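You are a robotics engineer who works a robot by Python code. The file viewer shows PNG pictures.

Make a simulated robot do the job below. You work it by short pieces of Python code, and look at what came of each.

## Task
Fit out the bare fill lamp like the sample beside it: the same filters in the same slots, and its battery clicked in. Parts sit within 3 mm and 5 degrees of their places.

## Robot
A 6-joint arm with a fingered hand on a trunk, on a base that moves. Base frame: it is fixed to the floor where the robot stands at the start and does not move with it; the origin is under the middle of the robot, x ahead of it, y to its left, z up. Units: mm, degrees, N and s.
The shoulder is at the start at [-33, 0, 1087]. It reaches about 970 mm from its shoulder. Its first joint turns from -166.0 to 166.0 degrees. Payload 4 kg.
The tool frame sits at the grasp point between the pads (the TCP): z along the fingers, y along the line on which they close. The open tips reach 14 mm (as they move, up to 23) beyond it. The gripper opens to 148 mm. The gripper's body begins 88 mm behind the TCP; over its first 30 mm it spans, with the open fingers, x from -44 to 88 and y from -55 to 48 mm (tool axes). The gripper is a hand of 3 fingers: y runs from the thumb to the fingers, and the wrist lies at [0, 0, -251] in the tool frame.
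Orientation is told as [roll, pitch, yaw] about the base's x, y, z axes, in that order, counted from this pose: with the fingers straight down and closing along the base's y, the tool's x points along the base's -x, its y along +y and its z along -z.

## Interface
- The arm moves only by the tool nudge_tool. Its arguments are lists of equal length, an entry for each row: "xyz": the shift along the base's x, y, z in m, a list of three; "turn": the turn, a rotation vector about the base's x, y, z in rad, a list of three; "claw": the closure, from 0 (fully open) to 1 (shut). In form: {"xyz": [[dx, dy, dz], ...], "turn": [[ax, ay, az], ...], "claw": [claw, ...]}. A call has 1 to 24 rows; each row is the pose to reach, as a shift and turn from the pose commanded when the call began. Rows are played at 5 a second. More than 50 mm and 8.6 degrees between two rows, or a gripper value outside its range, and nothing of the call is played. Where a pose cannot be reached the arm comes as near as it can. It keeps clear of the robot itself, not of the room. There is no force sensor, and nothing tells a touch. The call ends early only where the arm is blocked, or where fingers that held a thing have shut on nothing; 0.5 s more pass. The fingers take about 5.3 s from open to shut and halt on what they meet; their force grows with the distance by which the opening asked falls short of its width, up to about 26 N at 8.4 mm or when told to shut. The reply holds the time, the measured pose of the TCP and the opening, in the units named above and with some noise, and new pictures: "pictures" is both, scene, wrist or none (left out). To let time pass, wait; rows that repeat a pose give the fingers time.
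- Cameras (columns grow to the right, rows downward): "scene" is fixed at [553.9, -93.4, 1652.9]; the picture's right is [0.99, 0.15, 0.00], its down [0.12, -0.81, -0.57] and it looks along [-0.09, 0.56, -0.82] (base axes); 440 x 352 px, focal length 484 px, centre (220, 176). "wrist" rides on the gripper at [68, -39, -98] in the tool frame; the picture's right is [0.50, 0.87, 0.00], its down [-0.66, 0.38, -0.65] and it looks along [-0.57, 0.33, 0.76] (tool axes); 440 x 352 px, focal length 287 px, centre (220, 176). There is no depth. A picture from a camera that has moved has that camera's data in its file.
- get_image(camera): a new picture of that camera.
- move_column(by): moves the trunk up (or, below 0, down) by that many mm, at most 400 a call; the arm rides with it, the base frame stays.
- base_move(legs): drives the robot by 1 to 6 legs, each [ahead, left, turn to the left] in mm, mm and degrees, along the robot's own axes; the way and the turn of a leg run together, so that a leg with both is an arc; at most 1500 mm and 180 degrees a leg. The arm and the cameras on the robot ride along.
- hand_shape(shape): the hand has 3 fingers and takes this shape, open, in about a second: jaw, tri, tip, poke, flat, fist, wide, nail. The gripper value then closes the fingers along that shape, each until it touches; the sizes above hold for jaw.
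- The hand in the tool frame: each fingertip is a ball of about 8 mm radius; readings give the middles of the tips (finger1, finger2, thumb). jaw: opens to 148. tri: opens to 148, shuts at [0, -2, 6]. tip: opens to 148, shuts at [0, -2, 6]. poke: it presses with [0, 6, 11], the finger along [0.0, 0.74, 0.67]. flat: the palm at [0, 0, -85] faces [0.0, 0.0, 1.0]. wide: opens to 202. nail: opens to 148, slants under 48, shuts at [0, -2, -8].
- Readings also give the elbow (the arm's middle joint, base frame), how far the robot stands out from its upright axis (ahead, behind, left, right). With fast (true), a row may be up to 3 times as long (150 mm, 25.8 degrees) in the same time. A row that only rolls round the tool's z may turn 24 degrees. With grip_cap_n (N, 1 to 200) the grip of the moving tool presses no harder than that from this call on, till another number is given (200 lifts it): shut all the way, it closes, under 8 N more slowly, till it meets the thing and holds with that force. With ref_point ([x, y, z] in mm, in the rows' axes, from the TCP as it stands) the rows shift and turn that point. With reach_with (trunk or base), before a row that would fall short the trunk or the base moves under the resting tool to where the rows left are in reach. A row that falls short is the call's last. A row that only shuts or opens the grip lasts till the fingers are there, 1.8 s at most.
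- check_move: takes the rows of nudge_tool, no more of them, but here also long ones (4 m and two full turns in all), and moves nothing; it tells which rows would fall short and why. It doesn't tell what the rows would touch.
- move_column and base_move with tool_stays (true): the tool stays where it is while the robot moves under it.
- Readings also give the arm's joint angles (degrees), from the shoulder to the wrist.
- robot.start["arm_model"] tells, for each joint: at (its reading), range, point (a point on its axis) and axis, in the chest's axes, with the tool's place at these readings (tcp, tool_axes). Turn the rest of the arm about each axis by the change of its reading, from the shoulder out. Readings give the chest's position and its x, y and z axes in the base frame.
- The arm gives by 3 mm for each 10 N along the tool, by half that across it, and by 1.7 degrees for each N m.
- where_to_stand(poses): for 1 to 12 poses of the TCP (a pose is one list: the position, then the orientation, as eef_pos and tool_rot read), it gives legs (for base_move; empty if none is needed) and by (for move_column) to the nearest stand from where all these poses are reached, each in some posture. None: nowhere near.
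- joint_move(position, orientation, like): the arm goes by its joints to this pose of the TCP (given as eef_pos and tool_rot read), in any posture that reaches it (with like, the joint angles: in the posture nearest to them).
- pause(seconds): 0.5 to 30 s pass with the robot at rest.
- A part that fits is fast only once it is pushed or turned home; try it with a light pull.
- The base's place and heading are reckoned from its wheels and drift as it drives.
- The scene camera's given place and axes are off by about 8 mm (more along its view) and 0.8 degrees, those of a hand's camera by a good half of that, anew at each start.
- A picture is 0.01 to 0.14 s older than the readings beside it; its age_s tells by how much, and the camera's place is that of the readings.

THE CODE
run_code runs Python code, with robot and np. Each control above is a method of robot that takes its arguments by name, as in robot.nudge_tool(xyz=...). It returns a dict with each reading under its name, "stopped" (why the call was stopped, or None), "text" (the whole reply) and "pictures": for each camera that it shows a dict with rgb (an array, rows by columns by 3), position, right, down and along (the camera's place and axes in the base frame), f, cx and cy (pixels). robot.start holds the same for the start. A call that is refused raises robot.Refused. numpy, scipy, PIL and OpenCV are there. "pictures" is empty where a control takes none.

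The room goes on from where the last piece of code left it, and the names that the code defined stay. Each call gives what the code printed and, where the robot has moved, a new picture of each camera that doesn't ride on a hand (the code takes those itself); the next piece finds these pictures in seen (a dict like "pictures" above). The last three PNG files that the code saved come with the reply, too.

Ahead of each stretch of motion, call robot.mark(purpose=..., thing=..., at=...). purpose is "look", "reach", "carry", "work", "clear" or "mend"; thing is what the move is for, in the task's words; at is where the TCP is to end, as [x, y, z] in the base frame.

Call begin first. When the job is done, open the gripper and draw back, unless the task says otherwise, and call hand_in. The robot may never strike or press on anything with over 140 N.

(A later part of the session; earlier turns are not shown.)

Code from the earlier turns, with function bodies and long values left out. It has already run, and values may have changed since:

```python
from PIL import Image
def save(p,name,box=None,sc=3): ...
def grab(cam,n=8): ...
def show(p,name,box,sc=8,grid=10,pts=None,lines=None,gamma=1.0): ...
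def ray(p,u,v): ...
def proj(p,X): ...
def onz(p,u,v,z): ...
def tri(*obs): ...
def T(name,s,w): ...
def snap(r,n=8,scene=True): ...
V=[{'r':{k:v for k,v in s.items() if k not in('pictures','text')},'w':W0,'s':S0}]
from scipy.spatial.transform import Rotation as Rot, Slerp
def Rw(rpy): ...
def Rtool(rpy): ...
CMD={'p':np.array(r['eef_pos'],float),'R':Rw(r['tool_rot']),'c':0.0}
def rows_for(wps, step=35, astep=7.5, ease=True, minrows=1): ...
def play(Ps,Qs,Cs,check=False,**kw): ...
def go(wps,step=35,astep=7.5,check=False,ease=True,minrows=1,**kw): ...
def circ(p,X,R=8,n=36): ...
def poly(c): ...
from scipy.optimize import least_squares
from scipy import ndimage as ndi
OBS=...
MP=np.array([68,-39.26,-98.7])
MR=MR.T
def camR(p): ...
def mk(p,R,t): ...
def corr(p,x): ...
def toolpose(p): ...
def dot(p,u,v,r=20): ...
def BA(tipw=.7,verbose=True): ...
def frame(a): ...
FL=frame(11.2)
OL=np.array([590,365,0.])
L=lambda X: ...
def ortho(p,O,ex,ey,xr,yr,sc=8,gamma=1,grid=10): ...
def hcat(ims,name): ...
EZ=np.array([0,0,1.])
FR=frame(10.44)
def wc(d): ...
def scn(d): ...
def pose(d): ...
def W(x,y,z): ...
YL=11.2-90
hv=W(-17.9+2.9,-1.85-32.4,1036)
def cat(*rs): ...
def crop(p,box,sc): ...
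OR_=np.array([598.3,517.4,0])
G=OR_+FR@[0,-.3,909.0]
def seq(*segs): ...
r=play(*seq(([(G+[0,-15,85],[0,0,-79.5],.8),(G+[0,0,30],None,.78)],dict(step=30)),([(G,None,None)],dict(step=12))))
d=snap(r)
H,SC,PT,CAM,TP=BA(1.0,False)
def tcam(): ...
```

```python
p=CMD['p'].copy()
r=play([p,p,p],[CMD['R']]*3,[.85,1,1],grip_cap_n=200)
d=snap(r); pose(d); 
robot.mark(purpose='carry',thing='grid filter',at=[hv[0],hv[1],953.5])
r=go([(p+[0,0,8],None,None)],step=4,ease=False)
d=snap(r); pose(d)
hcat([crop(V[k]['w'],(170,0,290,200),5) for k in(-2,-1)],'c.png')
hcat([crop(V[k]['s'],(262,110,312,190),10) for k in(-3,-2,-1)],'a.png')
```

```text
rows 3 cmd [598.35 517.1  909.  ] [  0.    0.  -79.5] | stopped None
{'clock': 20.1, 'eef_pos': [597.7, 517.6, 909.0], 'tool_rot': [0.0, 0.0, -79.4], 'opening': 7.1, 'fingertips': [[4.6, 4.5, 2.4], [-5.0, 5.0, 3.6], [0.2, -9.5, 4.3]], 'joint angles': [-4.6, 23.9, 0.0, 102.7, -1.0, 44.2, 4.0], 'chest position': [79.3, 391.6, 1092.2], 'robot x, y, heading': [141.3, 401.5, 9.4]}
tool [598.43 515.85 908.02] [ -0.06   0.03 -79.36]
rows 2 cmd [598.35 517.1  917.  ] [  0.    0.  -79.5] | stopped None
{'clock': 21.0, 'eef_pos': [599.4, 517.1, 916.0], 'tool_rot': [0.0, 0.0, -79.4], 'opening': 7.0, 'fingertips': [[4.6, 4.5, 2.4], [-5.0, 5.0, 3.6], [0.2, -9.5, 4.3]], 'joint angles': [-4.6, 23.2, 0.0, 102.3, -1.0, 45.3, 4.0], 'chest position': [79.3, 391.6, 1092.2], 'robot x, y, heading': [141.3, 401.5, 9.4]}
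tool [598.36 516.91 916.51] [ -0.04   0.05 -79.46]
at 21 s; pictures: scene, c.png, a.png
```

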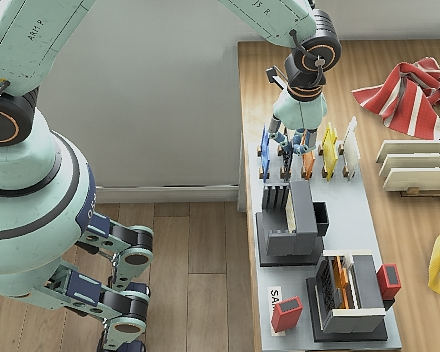

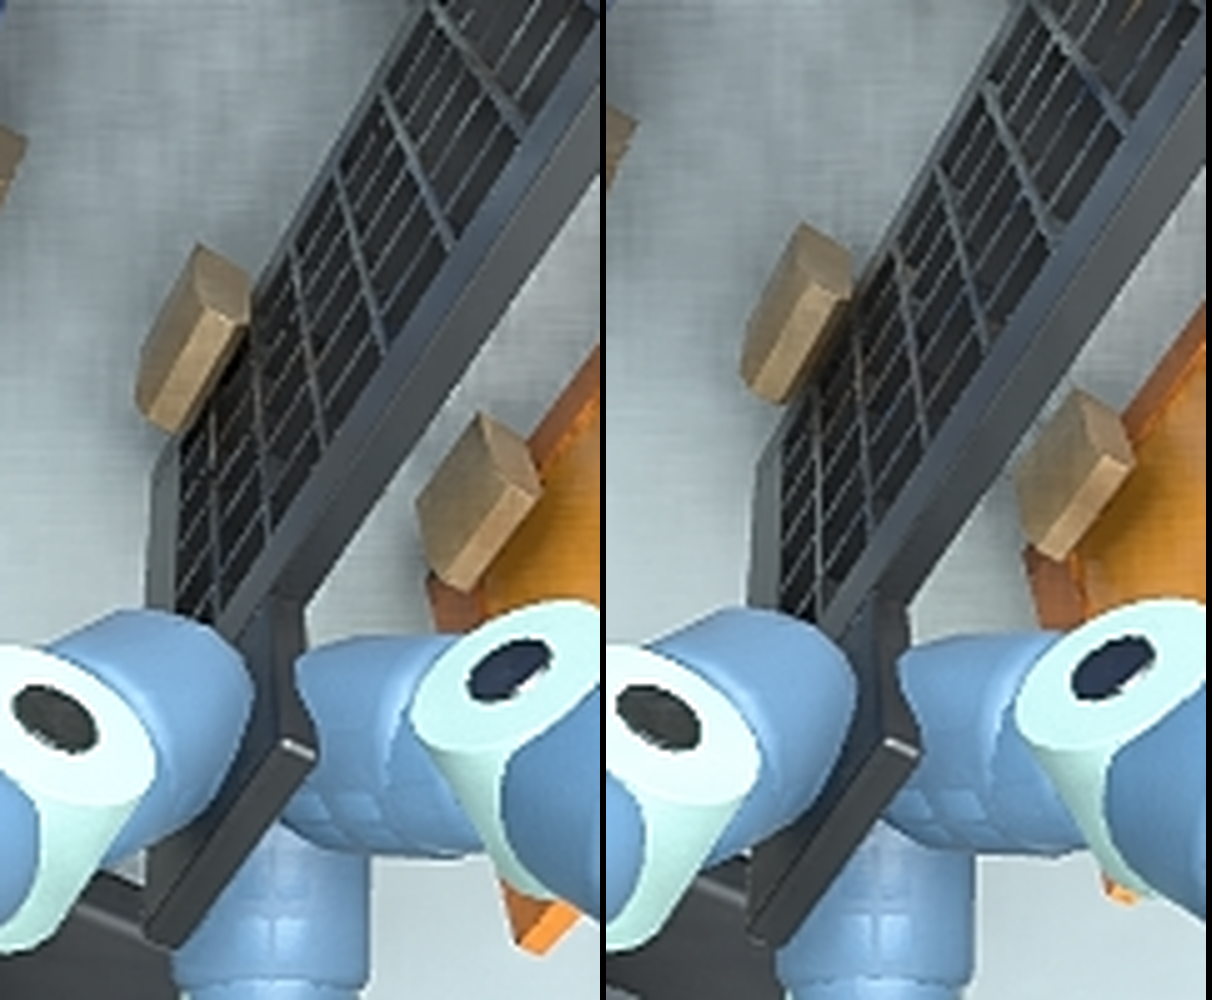

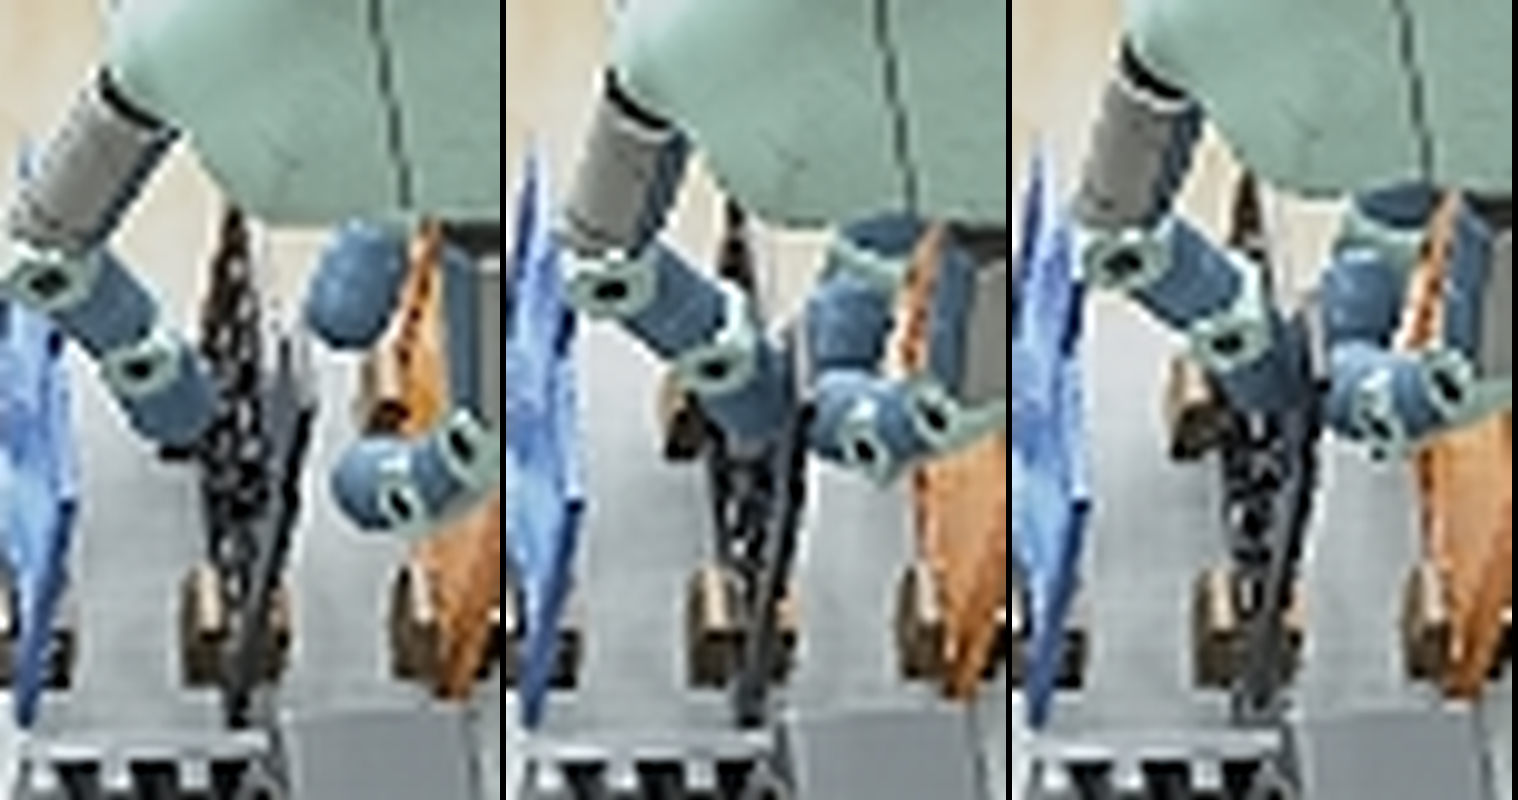

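```python
hv=W(-18.4+2.7,-1.6-31.0,1034)
p0=CMD['p'].copy()
r=play(*seq(([(p0+[0,0,20],None,None)],dict(step=7,ease=False)),
 ([(p0+[0,0,78],None,None),(p0+[0,-20,118],None,None),(p0+[0,-60,135],[0,0,YL],None),(hv+[2,35,16],None,None),(hv+[0,8,9],None,None),(hv,None,None)],dict(step=25))))
d=snap(r); pose(d); show(d['w'],'w.png',(140,0,320,200),6,grid=10,gamma=.8); show(d['s'],'s.png',(235,140,335,260),9)
```

```text
rows 16 cmd [ 580.93  329.97 1034.  ] [  0.    0.  -78.8] | stopped None
{'clock': 24.7, 'eef_pos': [583.2, 329.4, 1031.7], 'tool_rot': [0.2, 0.2, -78.9], 'opening': 6.8, 'fingertips': [[6.0, 3.7, 4.3], [-5.9, 4.4, 4.3], [0.2, -9.5, 4.3]], 'joint angles': [19.0, 10.9, 0.0, 100.9, 3.7, 59.3, -22.5], 'chest position': [79.4, 391.6, 1092.2], 'robot x, y, heading': [141.3, 401.5, 9.4]}
tool [ 581.92  328.62 1032.33] [  0.18   0.16 -78.95]
at 25 s; pictures: scene, w.png, s.png
```

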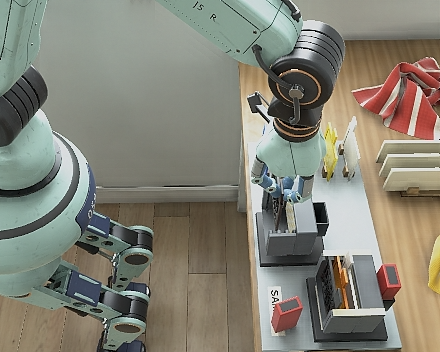

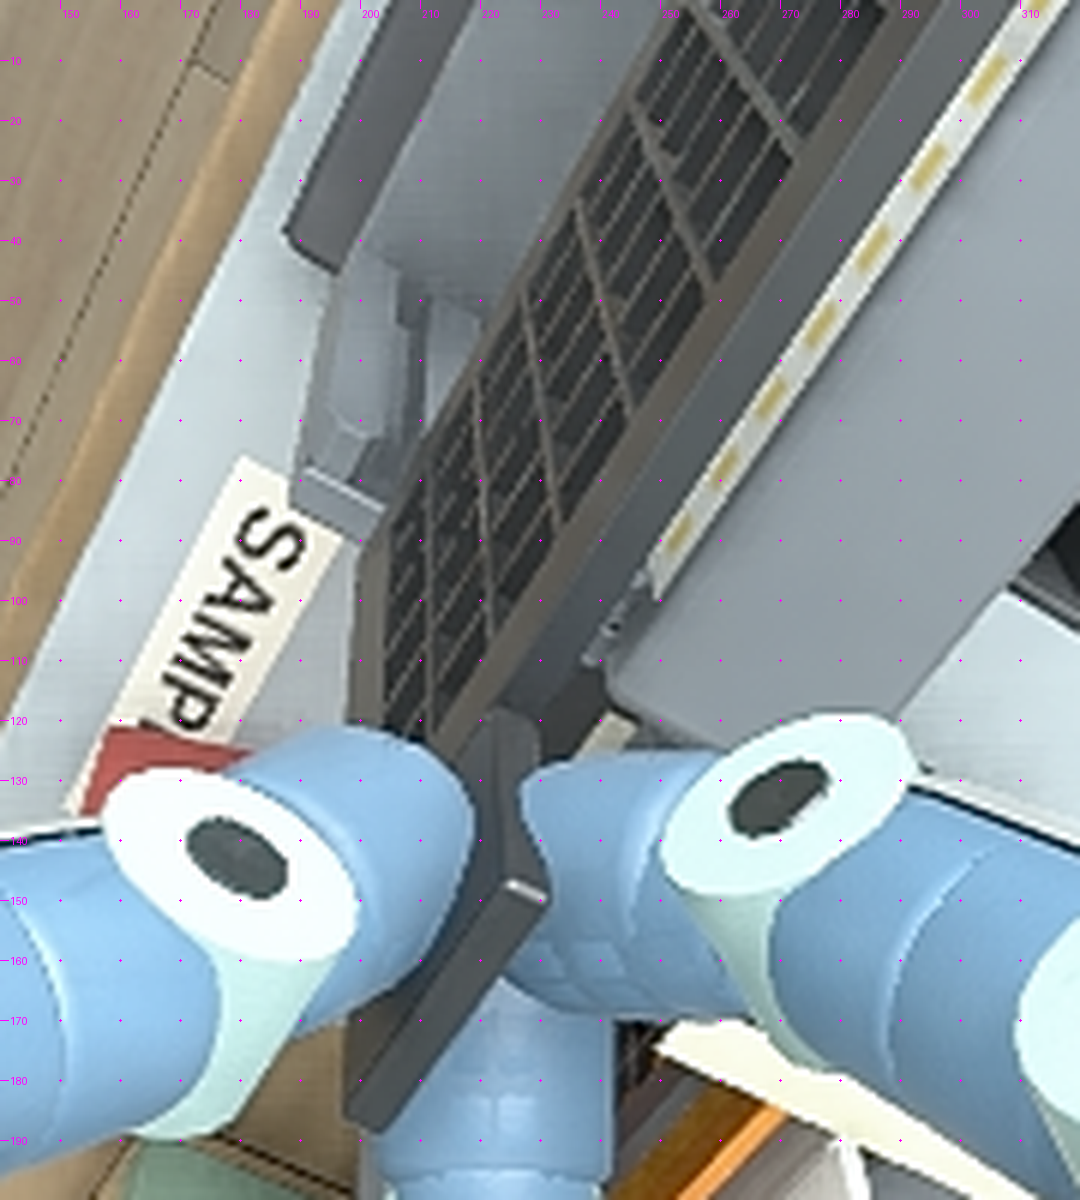

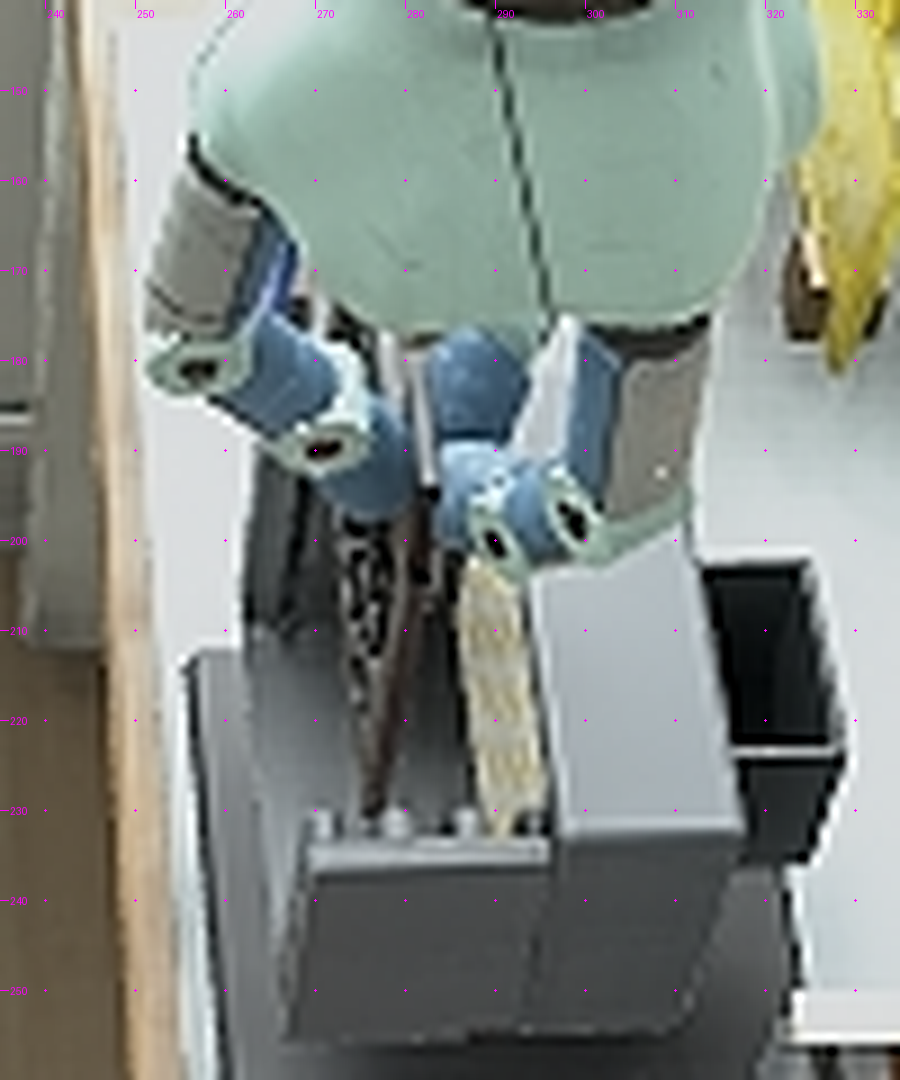

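```python
def edge_pts(p,A,B,n=12,rng=2.5):
    g=np.sqrt(p['rgb'].astype(float)); a,b=proj(p,A),proj(p,B); t=(b-a)/np.linalg.norm(b-a); nn=np.array([-t[1],t[0]])
    out=[]; ss=np.arange(-rng-.5,rng+.51,.1)
    for q in np.linspace(0,1,n):
        c=a+(b-a)*q
        if not(4<c[0]<436 and 4<c[1]<348): continue
        pts=c+ss[:,None,None]*nn+np.linspace(-1.5,1.5,5)[None,:,None]*t-.5
        pr=np.stack([ndi.map_coordinates(g[...,k],[pts[...,1],pts[...,0]],order=1).mean(1) for k in range(3)],1)
        gr=ndi.gaussian_filter1d(np.linalg.norm(pr[10:]-pr[:-10],axis=1),3,mode='nearest'); i=gr.argmax()
        if 0<i<len(gr)-1 and gr[i]>.35: out.append(c+ss[i+5]*nn)
    return np.array(out).reshape(-1,2)
def ldist(p,A,B,q):
    a,b=proj(p,A),proj(p,B); t=(b-a)/np.linalg.norm(b-a); return (q-a)@np.array([-t[1],t[0]])
def efit(model,x0,sig,rngs=(3,2,1.5),extra=None,quiet=False,xs=None):
    x0=np.array(x0,float); x=x0.copy() if xs is None else np.array(xs,float)
    for rng in rngs:
        E=[edge_pts(p,A,B,rng=rng) for p,A,B in model(x)]
        def f(x):
            return np.concatenate([ldist(p,A,B,q)/.6 for (p,A,B),q in zip(model(x),E)]+[(x-x0)/sig]+([extra(x)] if extra else []))
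        so=least_squares(f,x,loss='soft_l1'); x=so.x
    if not quiet:
        print('x ',x);print('sd',np.sqrt(np.diag(np.linalg.inv(so.jac.T@so.jac))))
        print([(len(q),round(float(np.mean(ldist(p,A,B,q))),2)) if len(q) else None for (p,A,B),q in zip(model(x),E)])
    return x
# filter dimensions from the orange filter in its rack
def fpose(x,O,F): 
    R=F@Rot.from_rotvec(np.radians(x[3:6])).as_matrix(); t=O+F@x[:3]; return lambda *q: t+R@np.array(q,float)
def m_or(x):
    f=fpose(x,OR_,FR); w,h,ht,tw,th,tt=x[6:]; E=[]
    for k in(1,2,3):
        c=CAM[k]
        E+=[(c,f(th,-46,h),f(th,-22,h)),(c,f(th,22,h),f(th,44,h)),(c,f(tt,-9,ht),f(tt,9,ht))]
    E+=[(CAM[2],f(-th,w,15),f(-th,w,70)),(CAM[2],f(th,-w,45),f(th,-w,76)),(CAM[1],f(th,w,20),f(th,w,70)),(CAM[1],f(-th,-w,52),f(-th,-w,76))]
    E+=[(CAM[3],f(-th,-w,8),f(-th,-w,75)),(CAM[3],f(-th,-44,h),f(-th,-24,h)),(CAM[3],f(-tt,-9,ht),f(-tt,9,ht)),(CAM[3],f(-th,-20,0),f(-th,12,0)),(CAM[4],f(-th,-22,0),f(-th,12,0)),(CAM[4],f(-th,-w,42),f(-th,-w,76)),(CAM[4],f(th,-46,h),f(th,-28,h)),(CAM[4],f(-th,-46,h),f(-th,-28,h))]
    E+=[(CAM[3],f(tt,tw,h+6),f(tt,tw,ht-3)),(CAM[1],f(-tt,-tw,h+8),f(-tt,-tw,ht-3)),(CAM[1],f(tt,tw,h+6),f(tt,tw,ht-3))]
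    return E
xo=efit(m_or,[42,32,809.5,0,1.8,0,48,80,104,12,2,1.75],np.array([3,3,2,.2,2,1,2,2,2,1,.5,.5]))
print('tab top',fpose(xo,OR_,FR)(0,0,xo[8]))
hcat([ortho(wc(V[-1]),OL+EZ*925,FL[:,0],FL[:,1],(-45,95),(-75,45),8,.8)],'a.png')
show(V[-1]['w'],'b.png',(0,0,440,352),2.7,grid=20)
```

```text
x  [ 40.67  31.22 810.54  -0.28   2.82   0.17  48.16  77.95 100.13  11.69   1.89   1.79]
sd [0.38 0.26 1.13 0.18 0.31 0.14 0.16 1.06 1.29 0.11 0.07 0.1 ]
[(1, -1.84), (12, -1.6), (12, -0.83), (12, 0.37), (12, 0.54), (4, -1.88), (12, -0.4), (12, -0.16), (12, 0.51), (12, 0.11), (12, 1.06), (12, -0.14), (10, -0.82), (12, -0.05), (12, -0.62), (12, 0.13), (12, -0.12), (12, 0.13), (12, 0.0), (12, 0.34), (12, 0.13), (12, -0.16), (12, -0.02), (12, 0.34)]
tab top [637.39 556.85 910.55]
at 25 s; pictures: a.png, b.png
```

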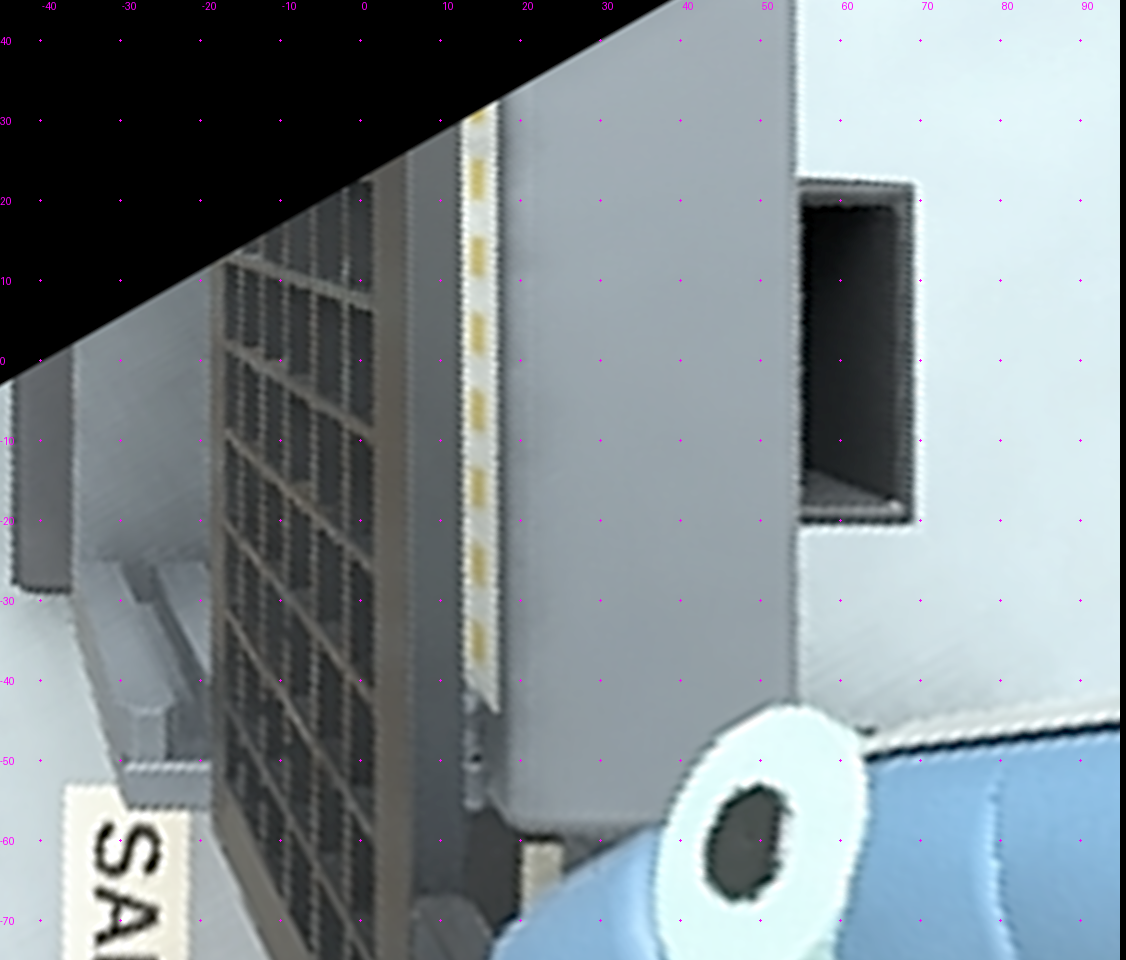

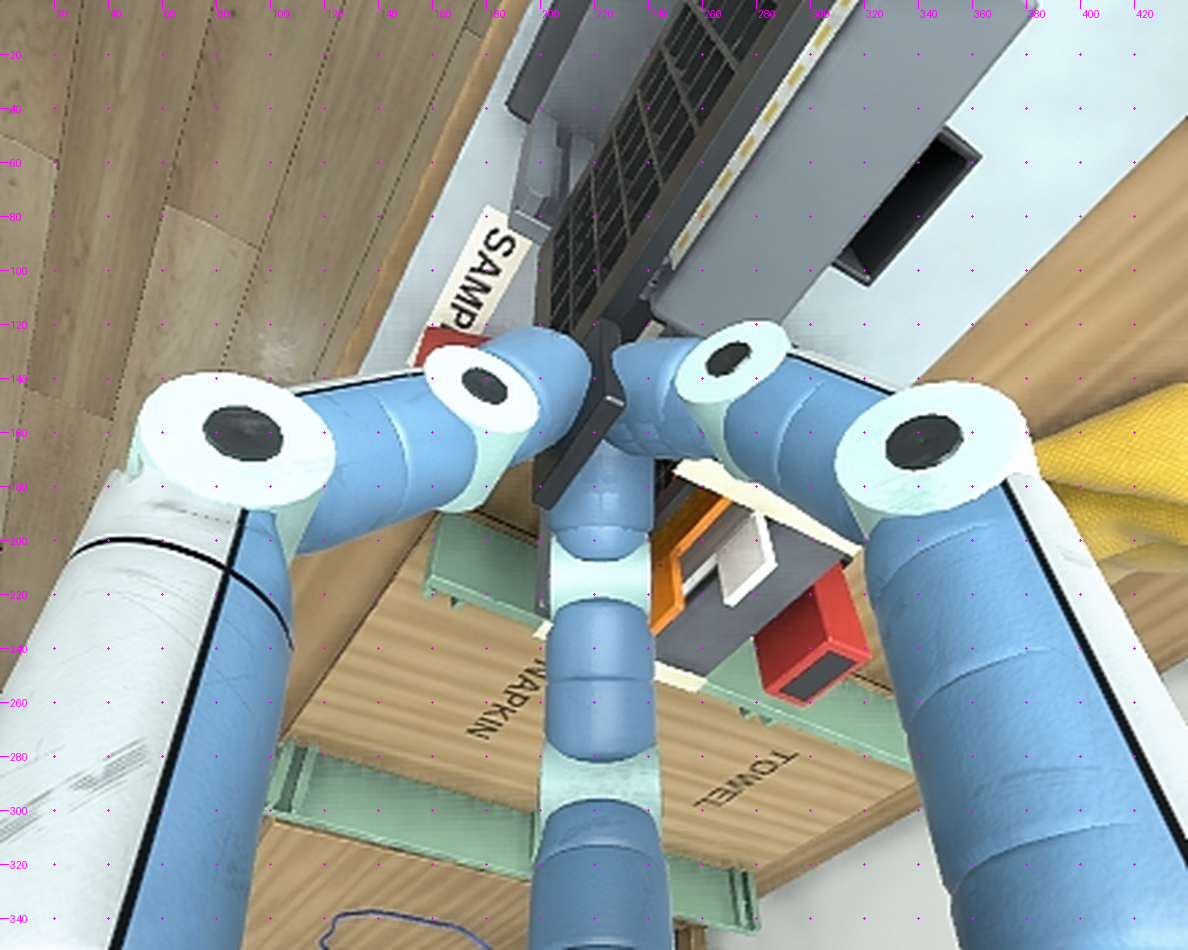

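```python
OBS[10]=dict(pk_fb=(363.5,58),pk_nb=(321.3,106),sb_fb=(323,241.3),sb_nb=(297.5,261))
hcat([crop(V[10]['s'],(262,180,298,242),16),crop(V[3]['s'],(262,180,298,242),16)],'a.png')
show(V[10]['w'],'b.png',(230,40,380,270),6,grid=10)
show(V[7]['w'],'c.png',(140,0,320,200),6,grid=10,gamma=.8)
```

```text
at 25 s; pictures: a.png, b.png, c.png
```

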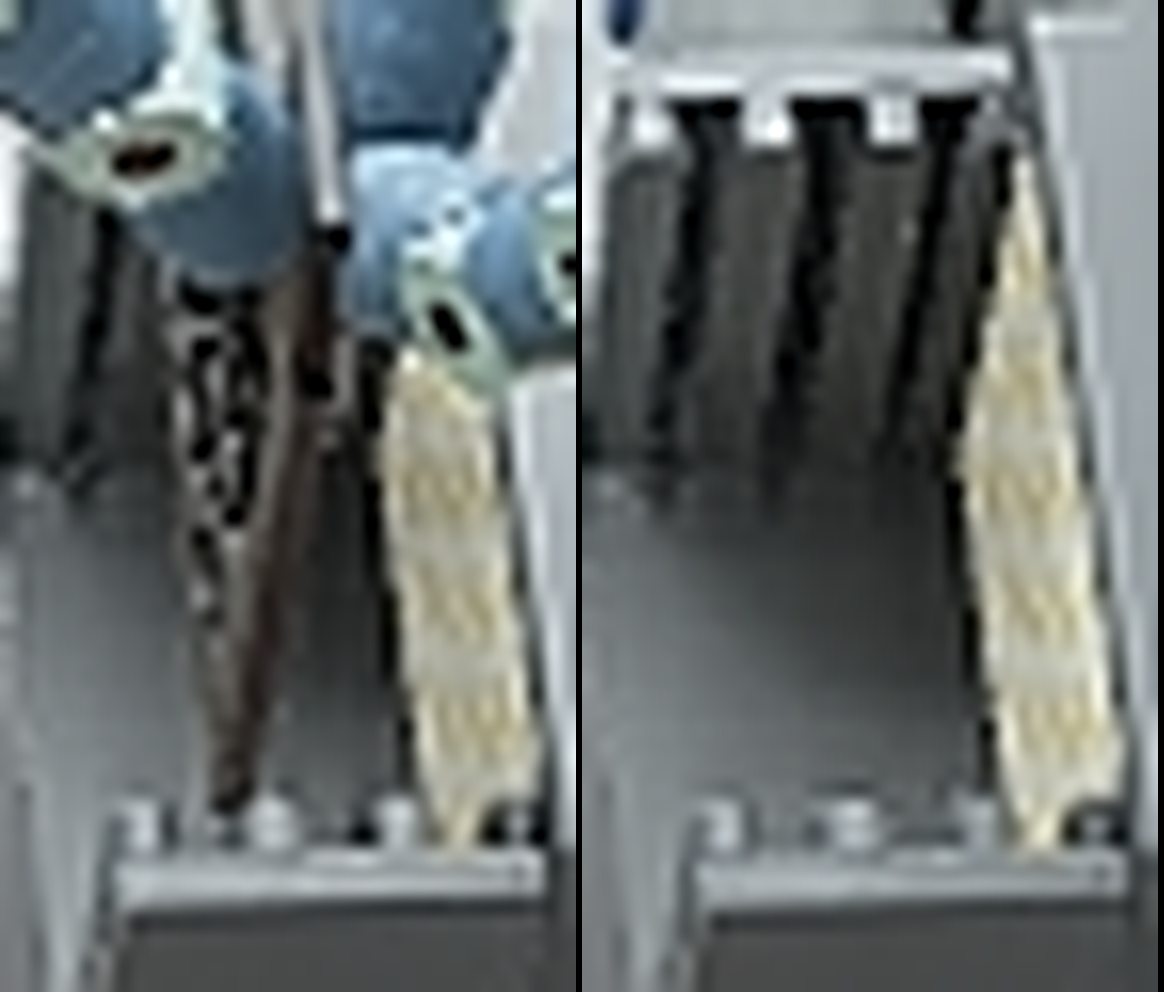

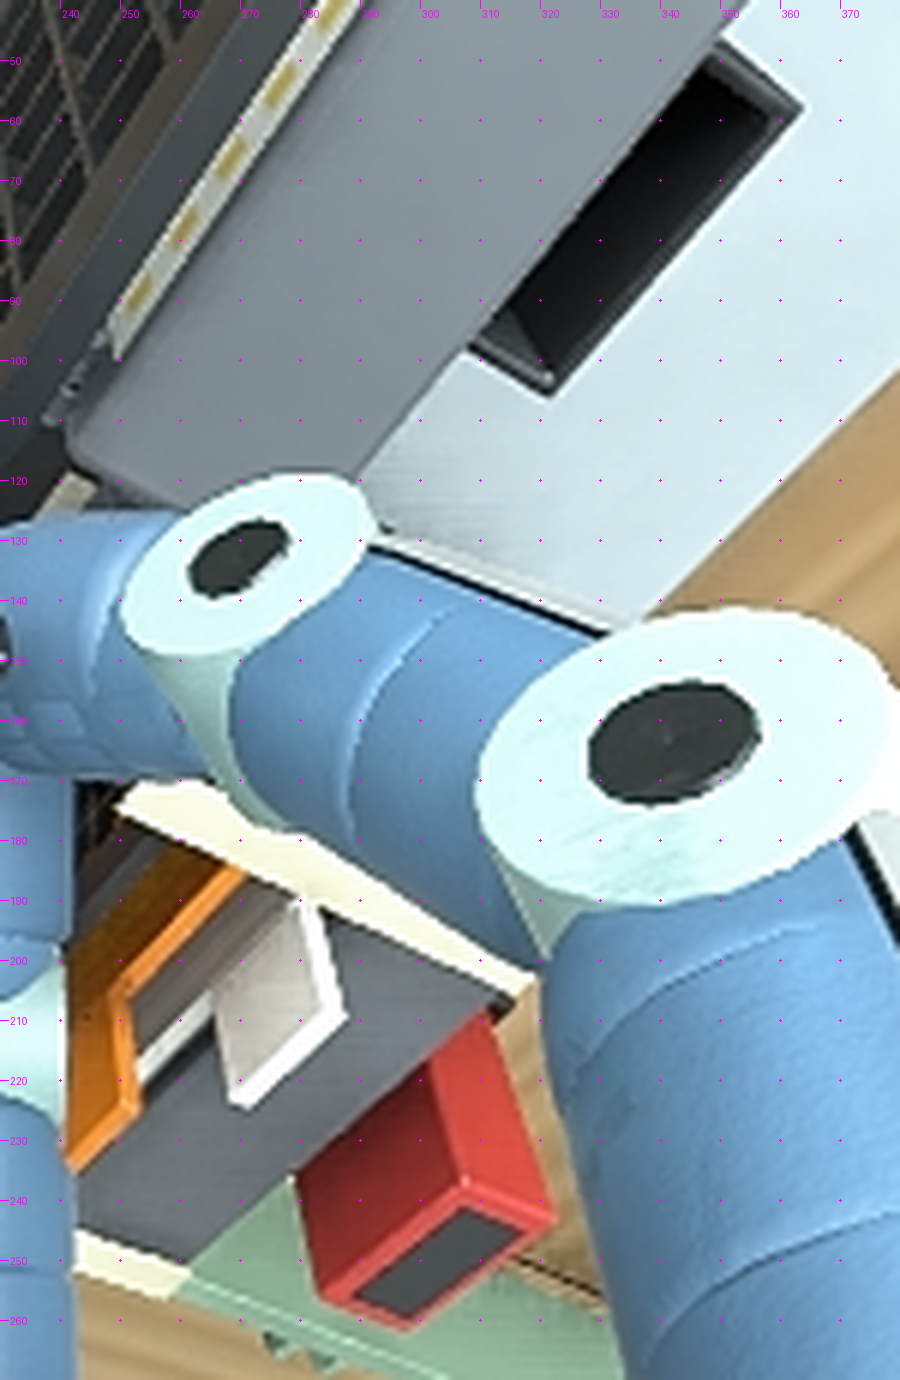

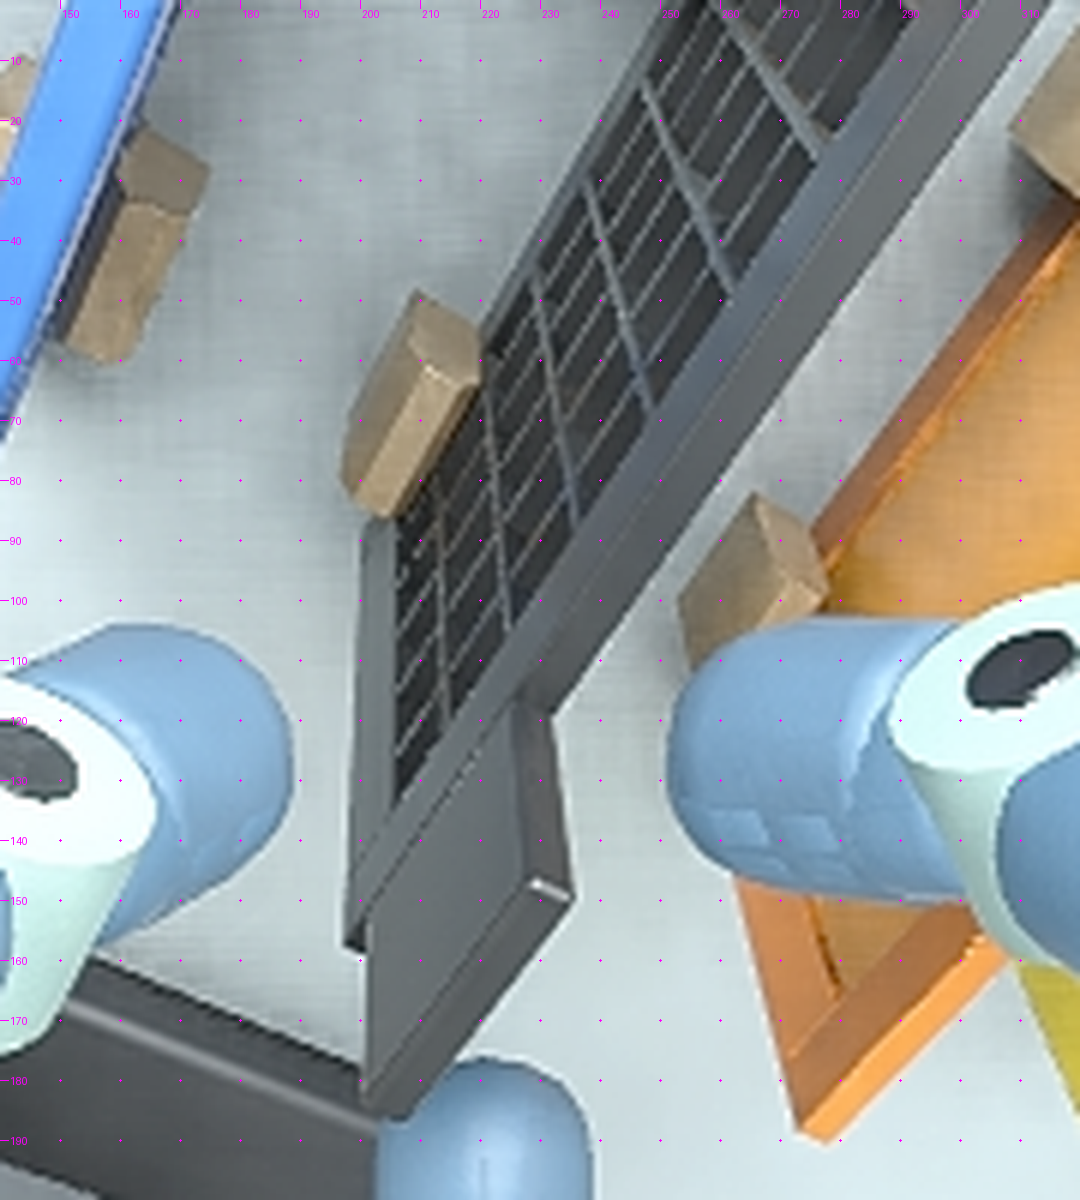

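```python
OBS[10]=dict(pk_fb=(364,57.8),pk_nb=(321.5,106.7),sb_fb=(323,243),sb_nb=(297.5,262.3),r1b=(199.5,73.3))
del OBS[10]['r1b']
H,SC,PT,CAM,TP=BA(1.0,False)
print('tool',L(TP[10][1]))
for n in('r1b','r2f','r2b','r3f','r3b','pk_fb','pk_nb','sb_fb','sb_nb'): print(n,L(PT[n]))
def onplane(p,u,v,O,n):
    o,d=ray(p,u,v); return o+d*((O-o)@n)/(d@n)
def pfit(obs,x0,sig,O,F):
    def f(x):
        g=fpose(x,O,F); return np.concatenate([(proj(c,g(*X))-uv)/s for c,X,uv,s in obs]+[(x-x0)/np.array(sig)])
    x0=np.array(x0,float); so=least_squares(f,x0); print('x',so.x,'sd',np.sqrt(np.diag(np.linalg.inv(so.jac.T@so.jac))));print(' res',so.fun[:-6].round(1)); return so.x
TB=[(-1.8,-20.2,104),(1.8,-20.2,104),(-1.8,-43.8,104),(1.8,-43.8,104),(-1.9,-48,0)]
u7=[(228.3,146.3),(236,150),(200,184),(207,187.5),(200.5,89)]
x7=pfit([(CAM[7],X,u,.4) for X,u in zip(TB+[(-1.9,-48,80)],u7+[(197,157.7)])],[-3,30,809.5,0,2,0],[3,3,2,.05,2,1],OR_,FR)
g=fpose(x7,OR_,FR); Rg=np.stack([g(1,0,0)-g(0,0,0),g(0,1,0)-g(0,0,0),g(0,0,1)-g(0,0,0)],1)
b7=[(200.5,89),(276,26.5),(262,48.5),(248.5,68.7),(236.3,87.5),(224.7,105),(214.3,121.3),(247,14),(237.7,30),(229,45)]
BX=[Rg.T@(onplane(CAM[7],*u,g(-1.9,0,0),Rg[:,0])-g(0,0,0)) for u in b7]; print(np.array(BX))
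u10=[(223.7,146.7),(231.5,150),(197.3,185.3),(203.3,189),(200,93),(272.5,26.5),(258.3,48.5),(245.3,69),(233.3,88.5),(222,106.5),(211.5,123),(245,16),(236.3,33),(227.3,48.5)]
ow=[(CAM[10],X,u,.4) for X,u in zip(TB[:4]+BX,u10)]
os_=[(CAM['s'],(0,-48,0),(276.3,230.7),.3),(CAM['s'],(0,-43.8,104),(282.8,194),.3),(CAM['s'],(0,-48,80),(282,207.7),.5)]
for o in(ow,ow+os_):
    x=pfit(o,[-18,-2,935,0,0,0],[9]*6,OL,FL); g=fpose(x,OL,FL); print(L(g(0,-48,0)),L(g(0,48,0)),L(g(0,-32,104)))
hcat([ortho(CAM[k],OL+EZ*924.7,FL[:,0],FL[:,1],(-35,30),(-65,65),7,.8) for k in(10,6,'s')],'a.png')
```

```text
3 rms 0.2 {}
2 rms 0.19 {}
1 rms 0.2 {}
0 rms 0.28 {}
s rms 0.16 {}
4 rms 0.09 {}
7 rms 0.11 {}
6 rms 0.4 {'pkb_fb': [0.8, 0.5], 'r3f': [-1.0, -0.3]}
10 rms 0.15 {}
stip 1 [ 0.22  0.52 -0.58  0.21 -0.08  0.04]
stip 2 [ 0.31 -0.21 -0.02 -0.78  0.19  0.2 ]
stip 3 [-0.13  0.14 -0.37 -0.15  0.89 -0.09]
sil 3 [ 0.34  0.8   0.53 -0.22 -0.5   0.61 -1.01 -0.38 -0.47]
sil 2 [0.7  0.2  0.75]
sil 4 [-0.25 -0.36  0.   -0.2  -0.61]
h [-0.46  2.49  3.16  0.23  0.06  0.14] [0.4  0.57 0.72 0.1  0.12 0.11]
sc [-3.98 -0.74 -0.3   0.52 -0.15 -0.34] [2.69 2.89 2.13 0.18 0.17 0.12]
e [ 7.96 -0.17]
{3: array([-0.69, -0.02,  0.55,  0.09, -0.03, -0.  ]), 2: array([-0.36, -0.11, -0.11, -0.02, -0.05, -0.03]), 1: array([-0.11,  0.55,  0.36, -0.02, -0.01,  0.  ]), 0: array([ 3.19,  1.53, -2.89,  0.29, -0.38,  0.51]), 4: array([ 0.21, -0.31, -0.1 ,  0.01,  0.01,  0.  ]), 7: array([-0.09, -0.43, -0.19,  0.02, -0.  ,  0.  ]), 6: array([-0.25,  0.36, -0.2 , -0.05,  0.01,  0.01]), 10: array([ 0.57,  0.19, -0.02, -0.01,  0.05,  0.01])}
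body_nf [618.1  314.96 932.67] [0.57 0.75 0.96]
gt_fb [597.37 528.91 913.92] [0.53 0.47 1.08]
gt_nb [601.78 505.86 913.57] [0.57 0.5  1.16]
mat_ff [503.85 597.86 808.22] [0.77 0.76 1.66]
tool [ -14.32  -33.9  1032.49]
r1b [-23.34  40.09 924.49]
r2f [-13.7   39.85 923.83]
r2b [ -9.19  39.88 924.22]
r3f [ -0.01  39.99 924.42]
r3b [  4.63  40.09 924.81]
pk_fb [ 81.56  21.18 906.25]
pk_nb [ 81.65 -25.35 905.9 ]
sb_fb [ 160.58 -127.32  953.43]
sb_nb [ 159.13 -165.93  954.31]
x [ -3.88  29.02 808.64   0.     1.73  -0.66] sd [0.46 0.42 0.62 0.05 0.19 0.37]
 res [ 0.  -0.1 -0.1 -0.2 -0.2  1.1  0.3 -0.4 -0.   0.3 -0.  -0.7]
[[ -1.9  -48.    -0.2 ]
 [ -1.9   19.8   69.76]
 [ -1.9   10.11  70.32]
 [ -1.9    0.11  70.08]
 [ -1.9   -9.85  70.3 ]
 [ -1.9  -20.11  70.2 ]
 [ -1.9  -30.12  70.67]
 [ -1.9    9.78   8.17]
 [ -1.9   -0.18   8.24]
 [ -1.9  -10.13   8.36]]
x [-17.18  -5.27 934.12  -0.8    0.28  -0.32] sd [0.13 0.13 0.24 0.11 0.1  0.16]
 res [ 1.  -0.7  1.2  0.4 -2.4  1.5  0.9 -0.3 -0.1 -1.2 -1.3 -0.6  0.   0.3 -0.4  0.6 -0.1 -0.3 -0.2 -0.6  0.6 -0.3  0.5  2.2 -0.4 -0.1  0.9 -1.2]
[-17.44 -53.26 934.79] [-16.92  42.73 933.45] [ -16.84  -35.82 1038.55]
x [-17.26  -5.16 934.59  -0.89   0.24  -0.36] sd [0.12 0.13 0.2  0.1  0.09 0.15]
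 res [ 1.  -0.6  1.3  0.6 -2.9  2.2  0.6  0.5 -0.3 -0.8 -0.7 -1.5  0.5 -0.4 -0.1  0.1 -0.1 -0.5 -0.3 -0.7  0.4 -0.2  0.6  2.  -0.4 -0.3  0.9 -1.2  0.7
  3.   0.8  3.5 -0.8 -3.5]
[-17.55 -53.15 935.33] [-16.96  42.83 933.85] [ -17.02  -35.55 1039.07]
at 25 s; pictures: a.png
```

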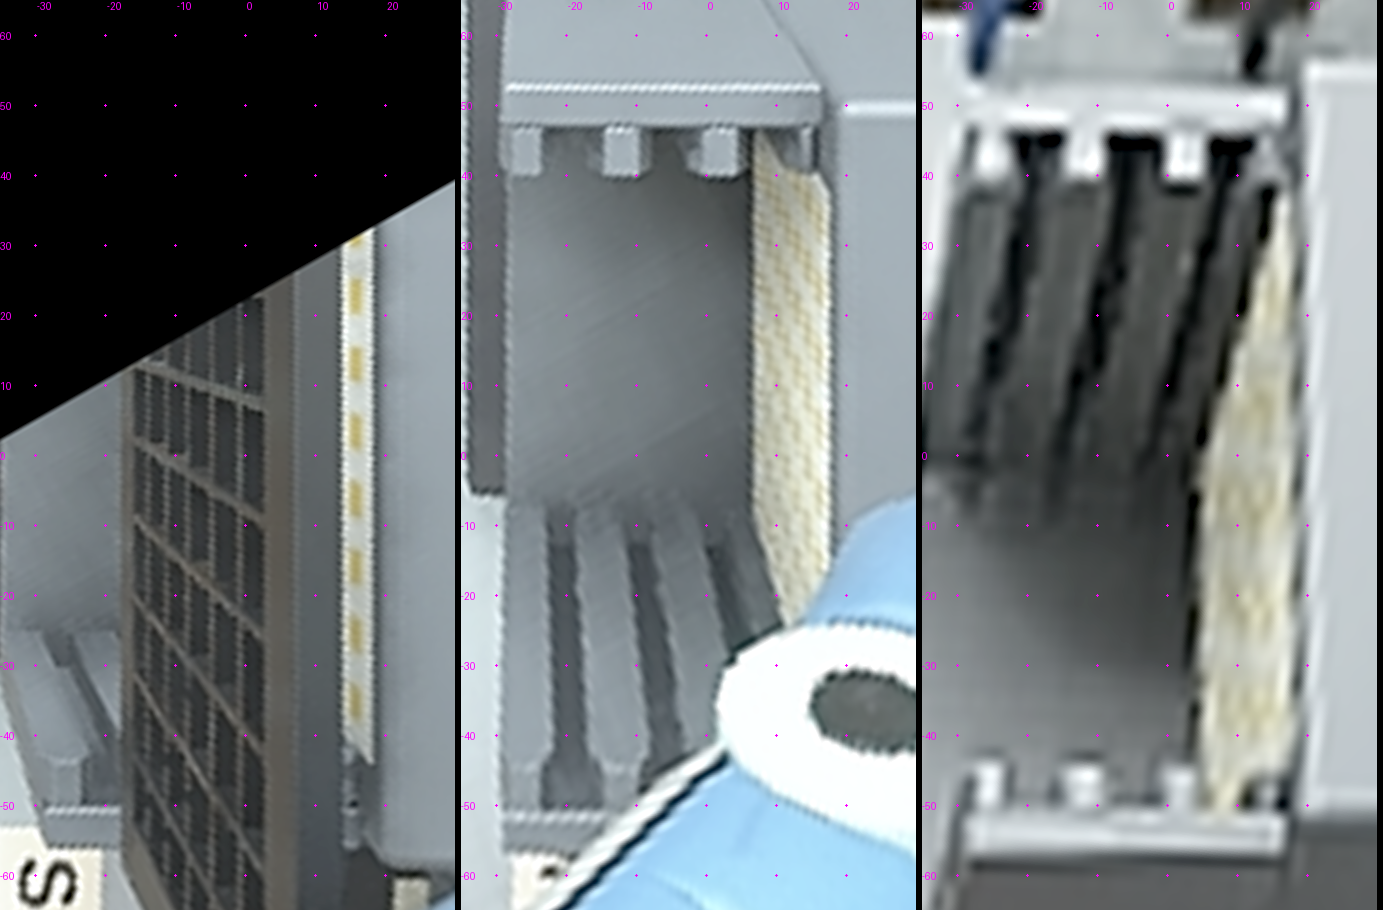

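```python
def adjust(dl,rot=(0,0,0),piv=None,F=None):
    F=FL if F is None else F
    Q=Rot.from_rotvec(F@np.radians(rot)); p=CMD['p'].copy()
    if piv is not None: 
        c=p+F@np.array(piv,float); p=c+Q.apply(p-c)
    return (p+F@np.array(dl,float),Q*CMD['R'],None)
r=go([adjust([-1.6,3.6,-6],[.8,-.2,.25],[-3,29,-97])],step=3,ease=False)
d=snap(r); R,t=pose(d); print(L(t),L(r['eef_pos']))
hcat([crop(V[k]['w'],(180,30,250,130),9) for k in(-2,-1)],'c.png')
hcat([crop(V[k]['s'],(262,180,298,242),16) for k in(-2,-1)],'b.png')
hcat([ortho(c,OL+EZ*924.7,FL[:,0],FL[:,1],(-35,5),(-70,-20),16,.8,5) for c in(CAM[10],wc(d))],'a.png')
```

```text
rows 3 cmd [ 578.72  331.84 1027.6 ] [  0.2    0.8  -78.55] | stopped None
{'clock': 25.6, 'eef_pos': [578.2, 331.7, 1026.4], 'tool_rot': [0.1, 0.8, -78.4], 'opening': 6.3, 'fingertips': [[6.0, 3.7, 4.3], [-5.9, 4.4, 4.3], [0.1, -9.7, 4.5]], 'joint angles': [19.1, 11.0, 0.0, 102.1, 4.6, 58.4, -23.5], 'chest position': [79.4, 391.6, 1092.2], 'robot x, y, heading': [141.3, 401.5, 9.4]}
tool [ 577.18  330.51 1026.17] [  0.13   0.96 -78.34]
[ -19.28  -31.34 1026.17] [ -18.04  -30.37 1026.4 ]
at 26 s; pictures: scene, c.png, b.png, a.png
```

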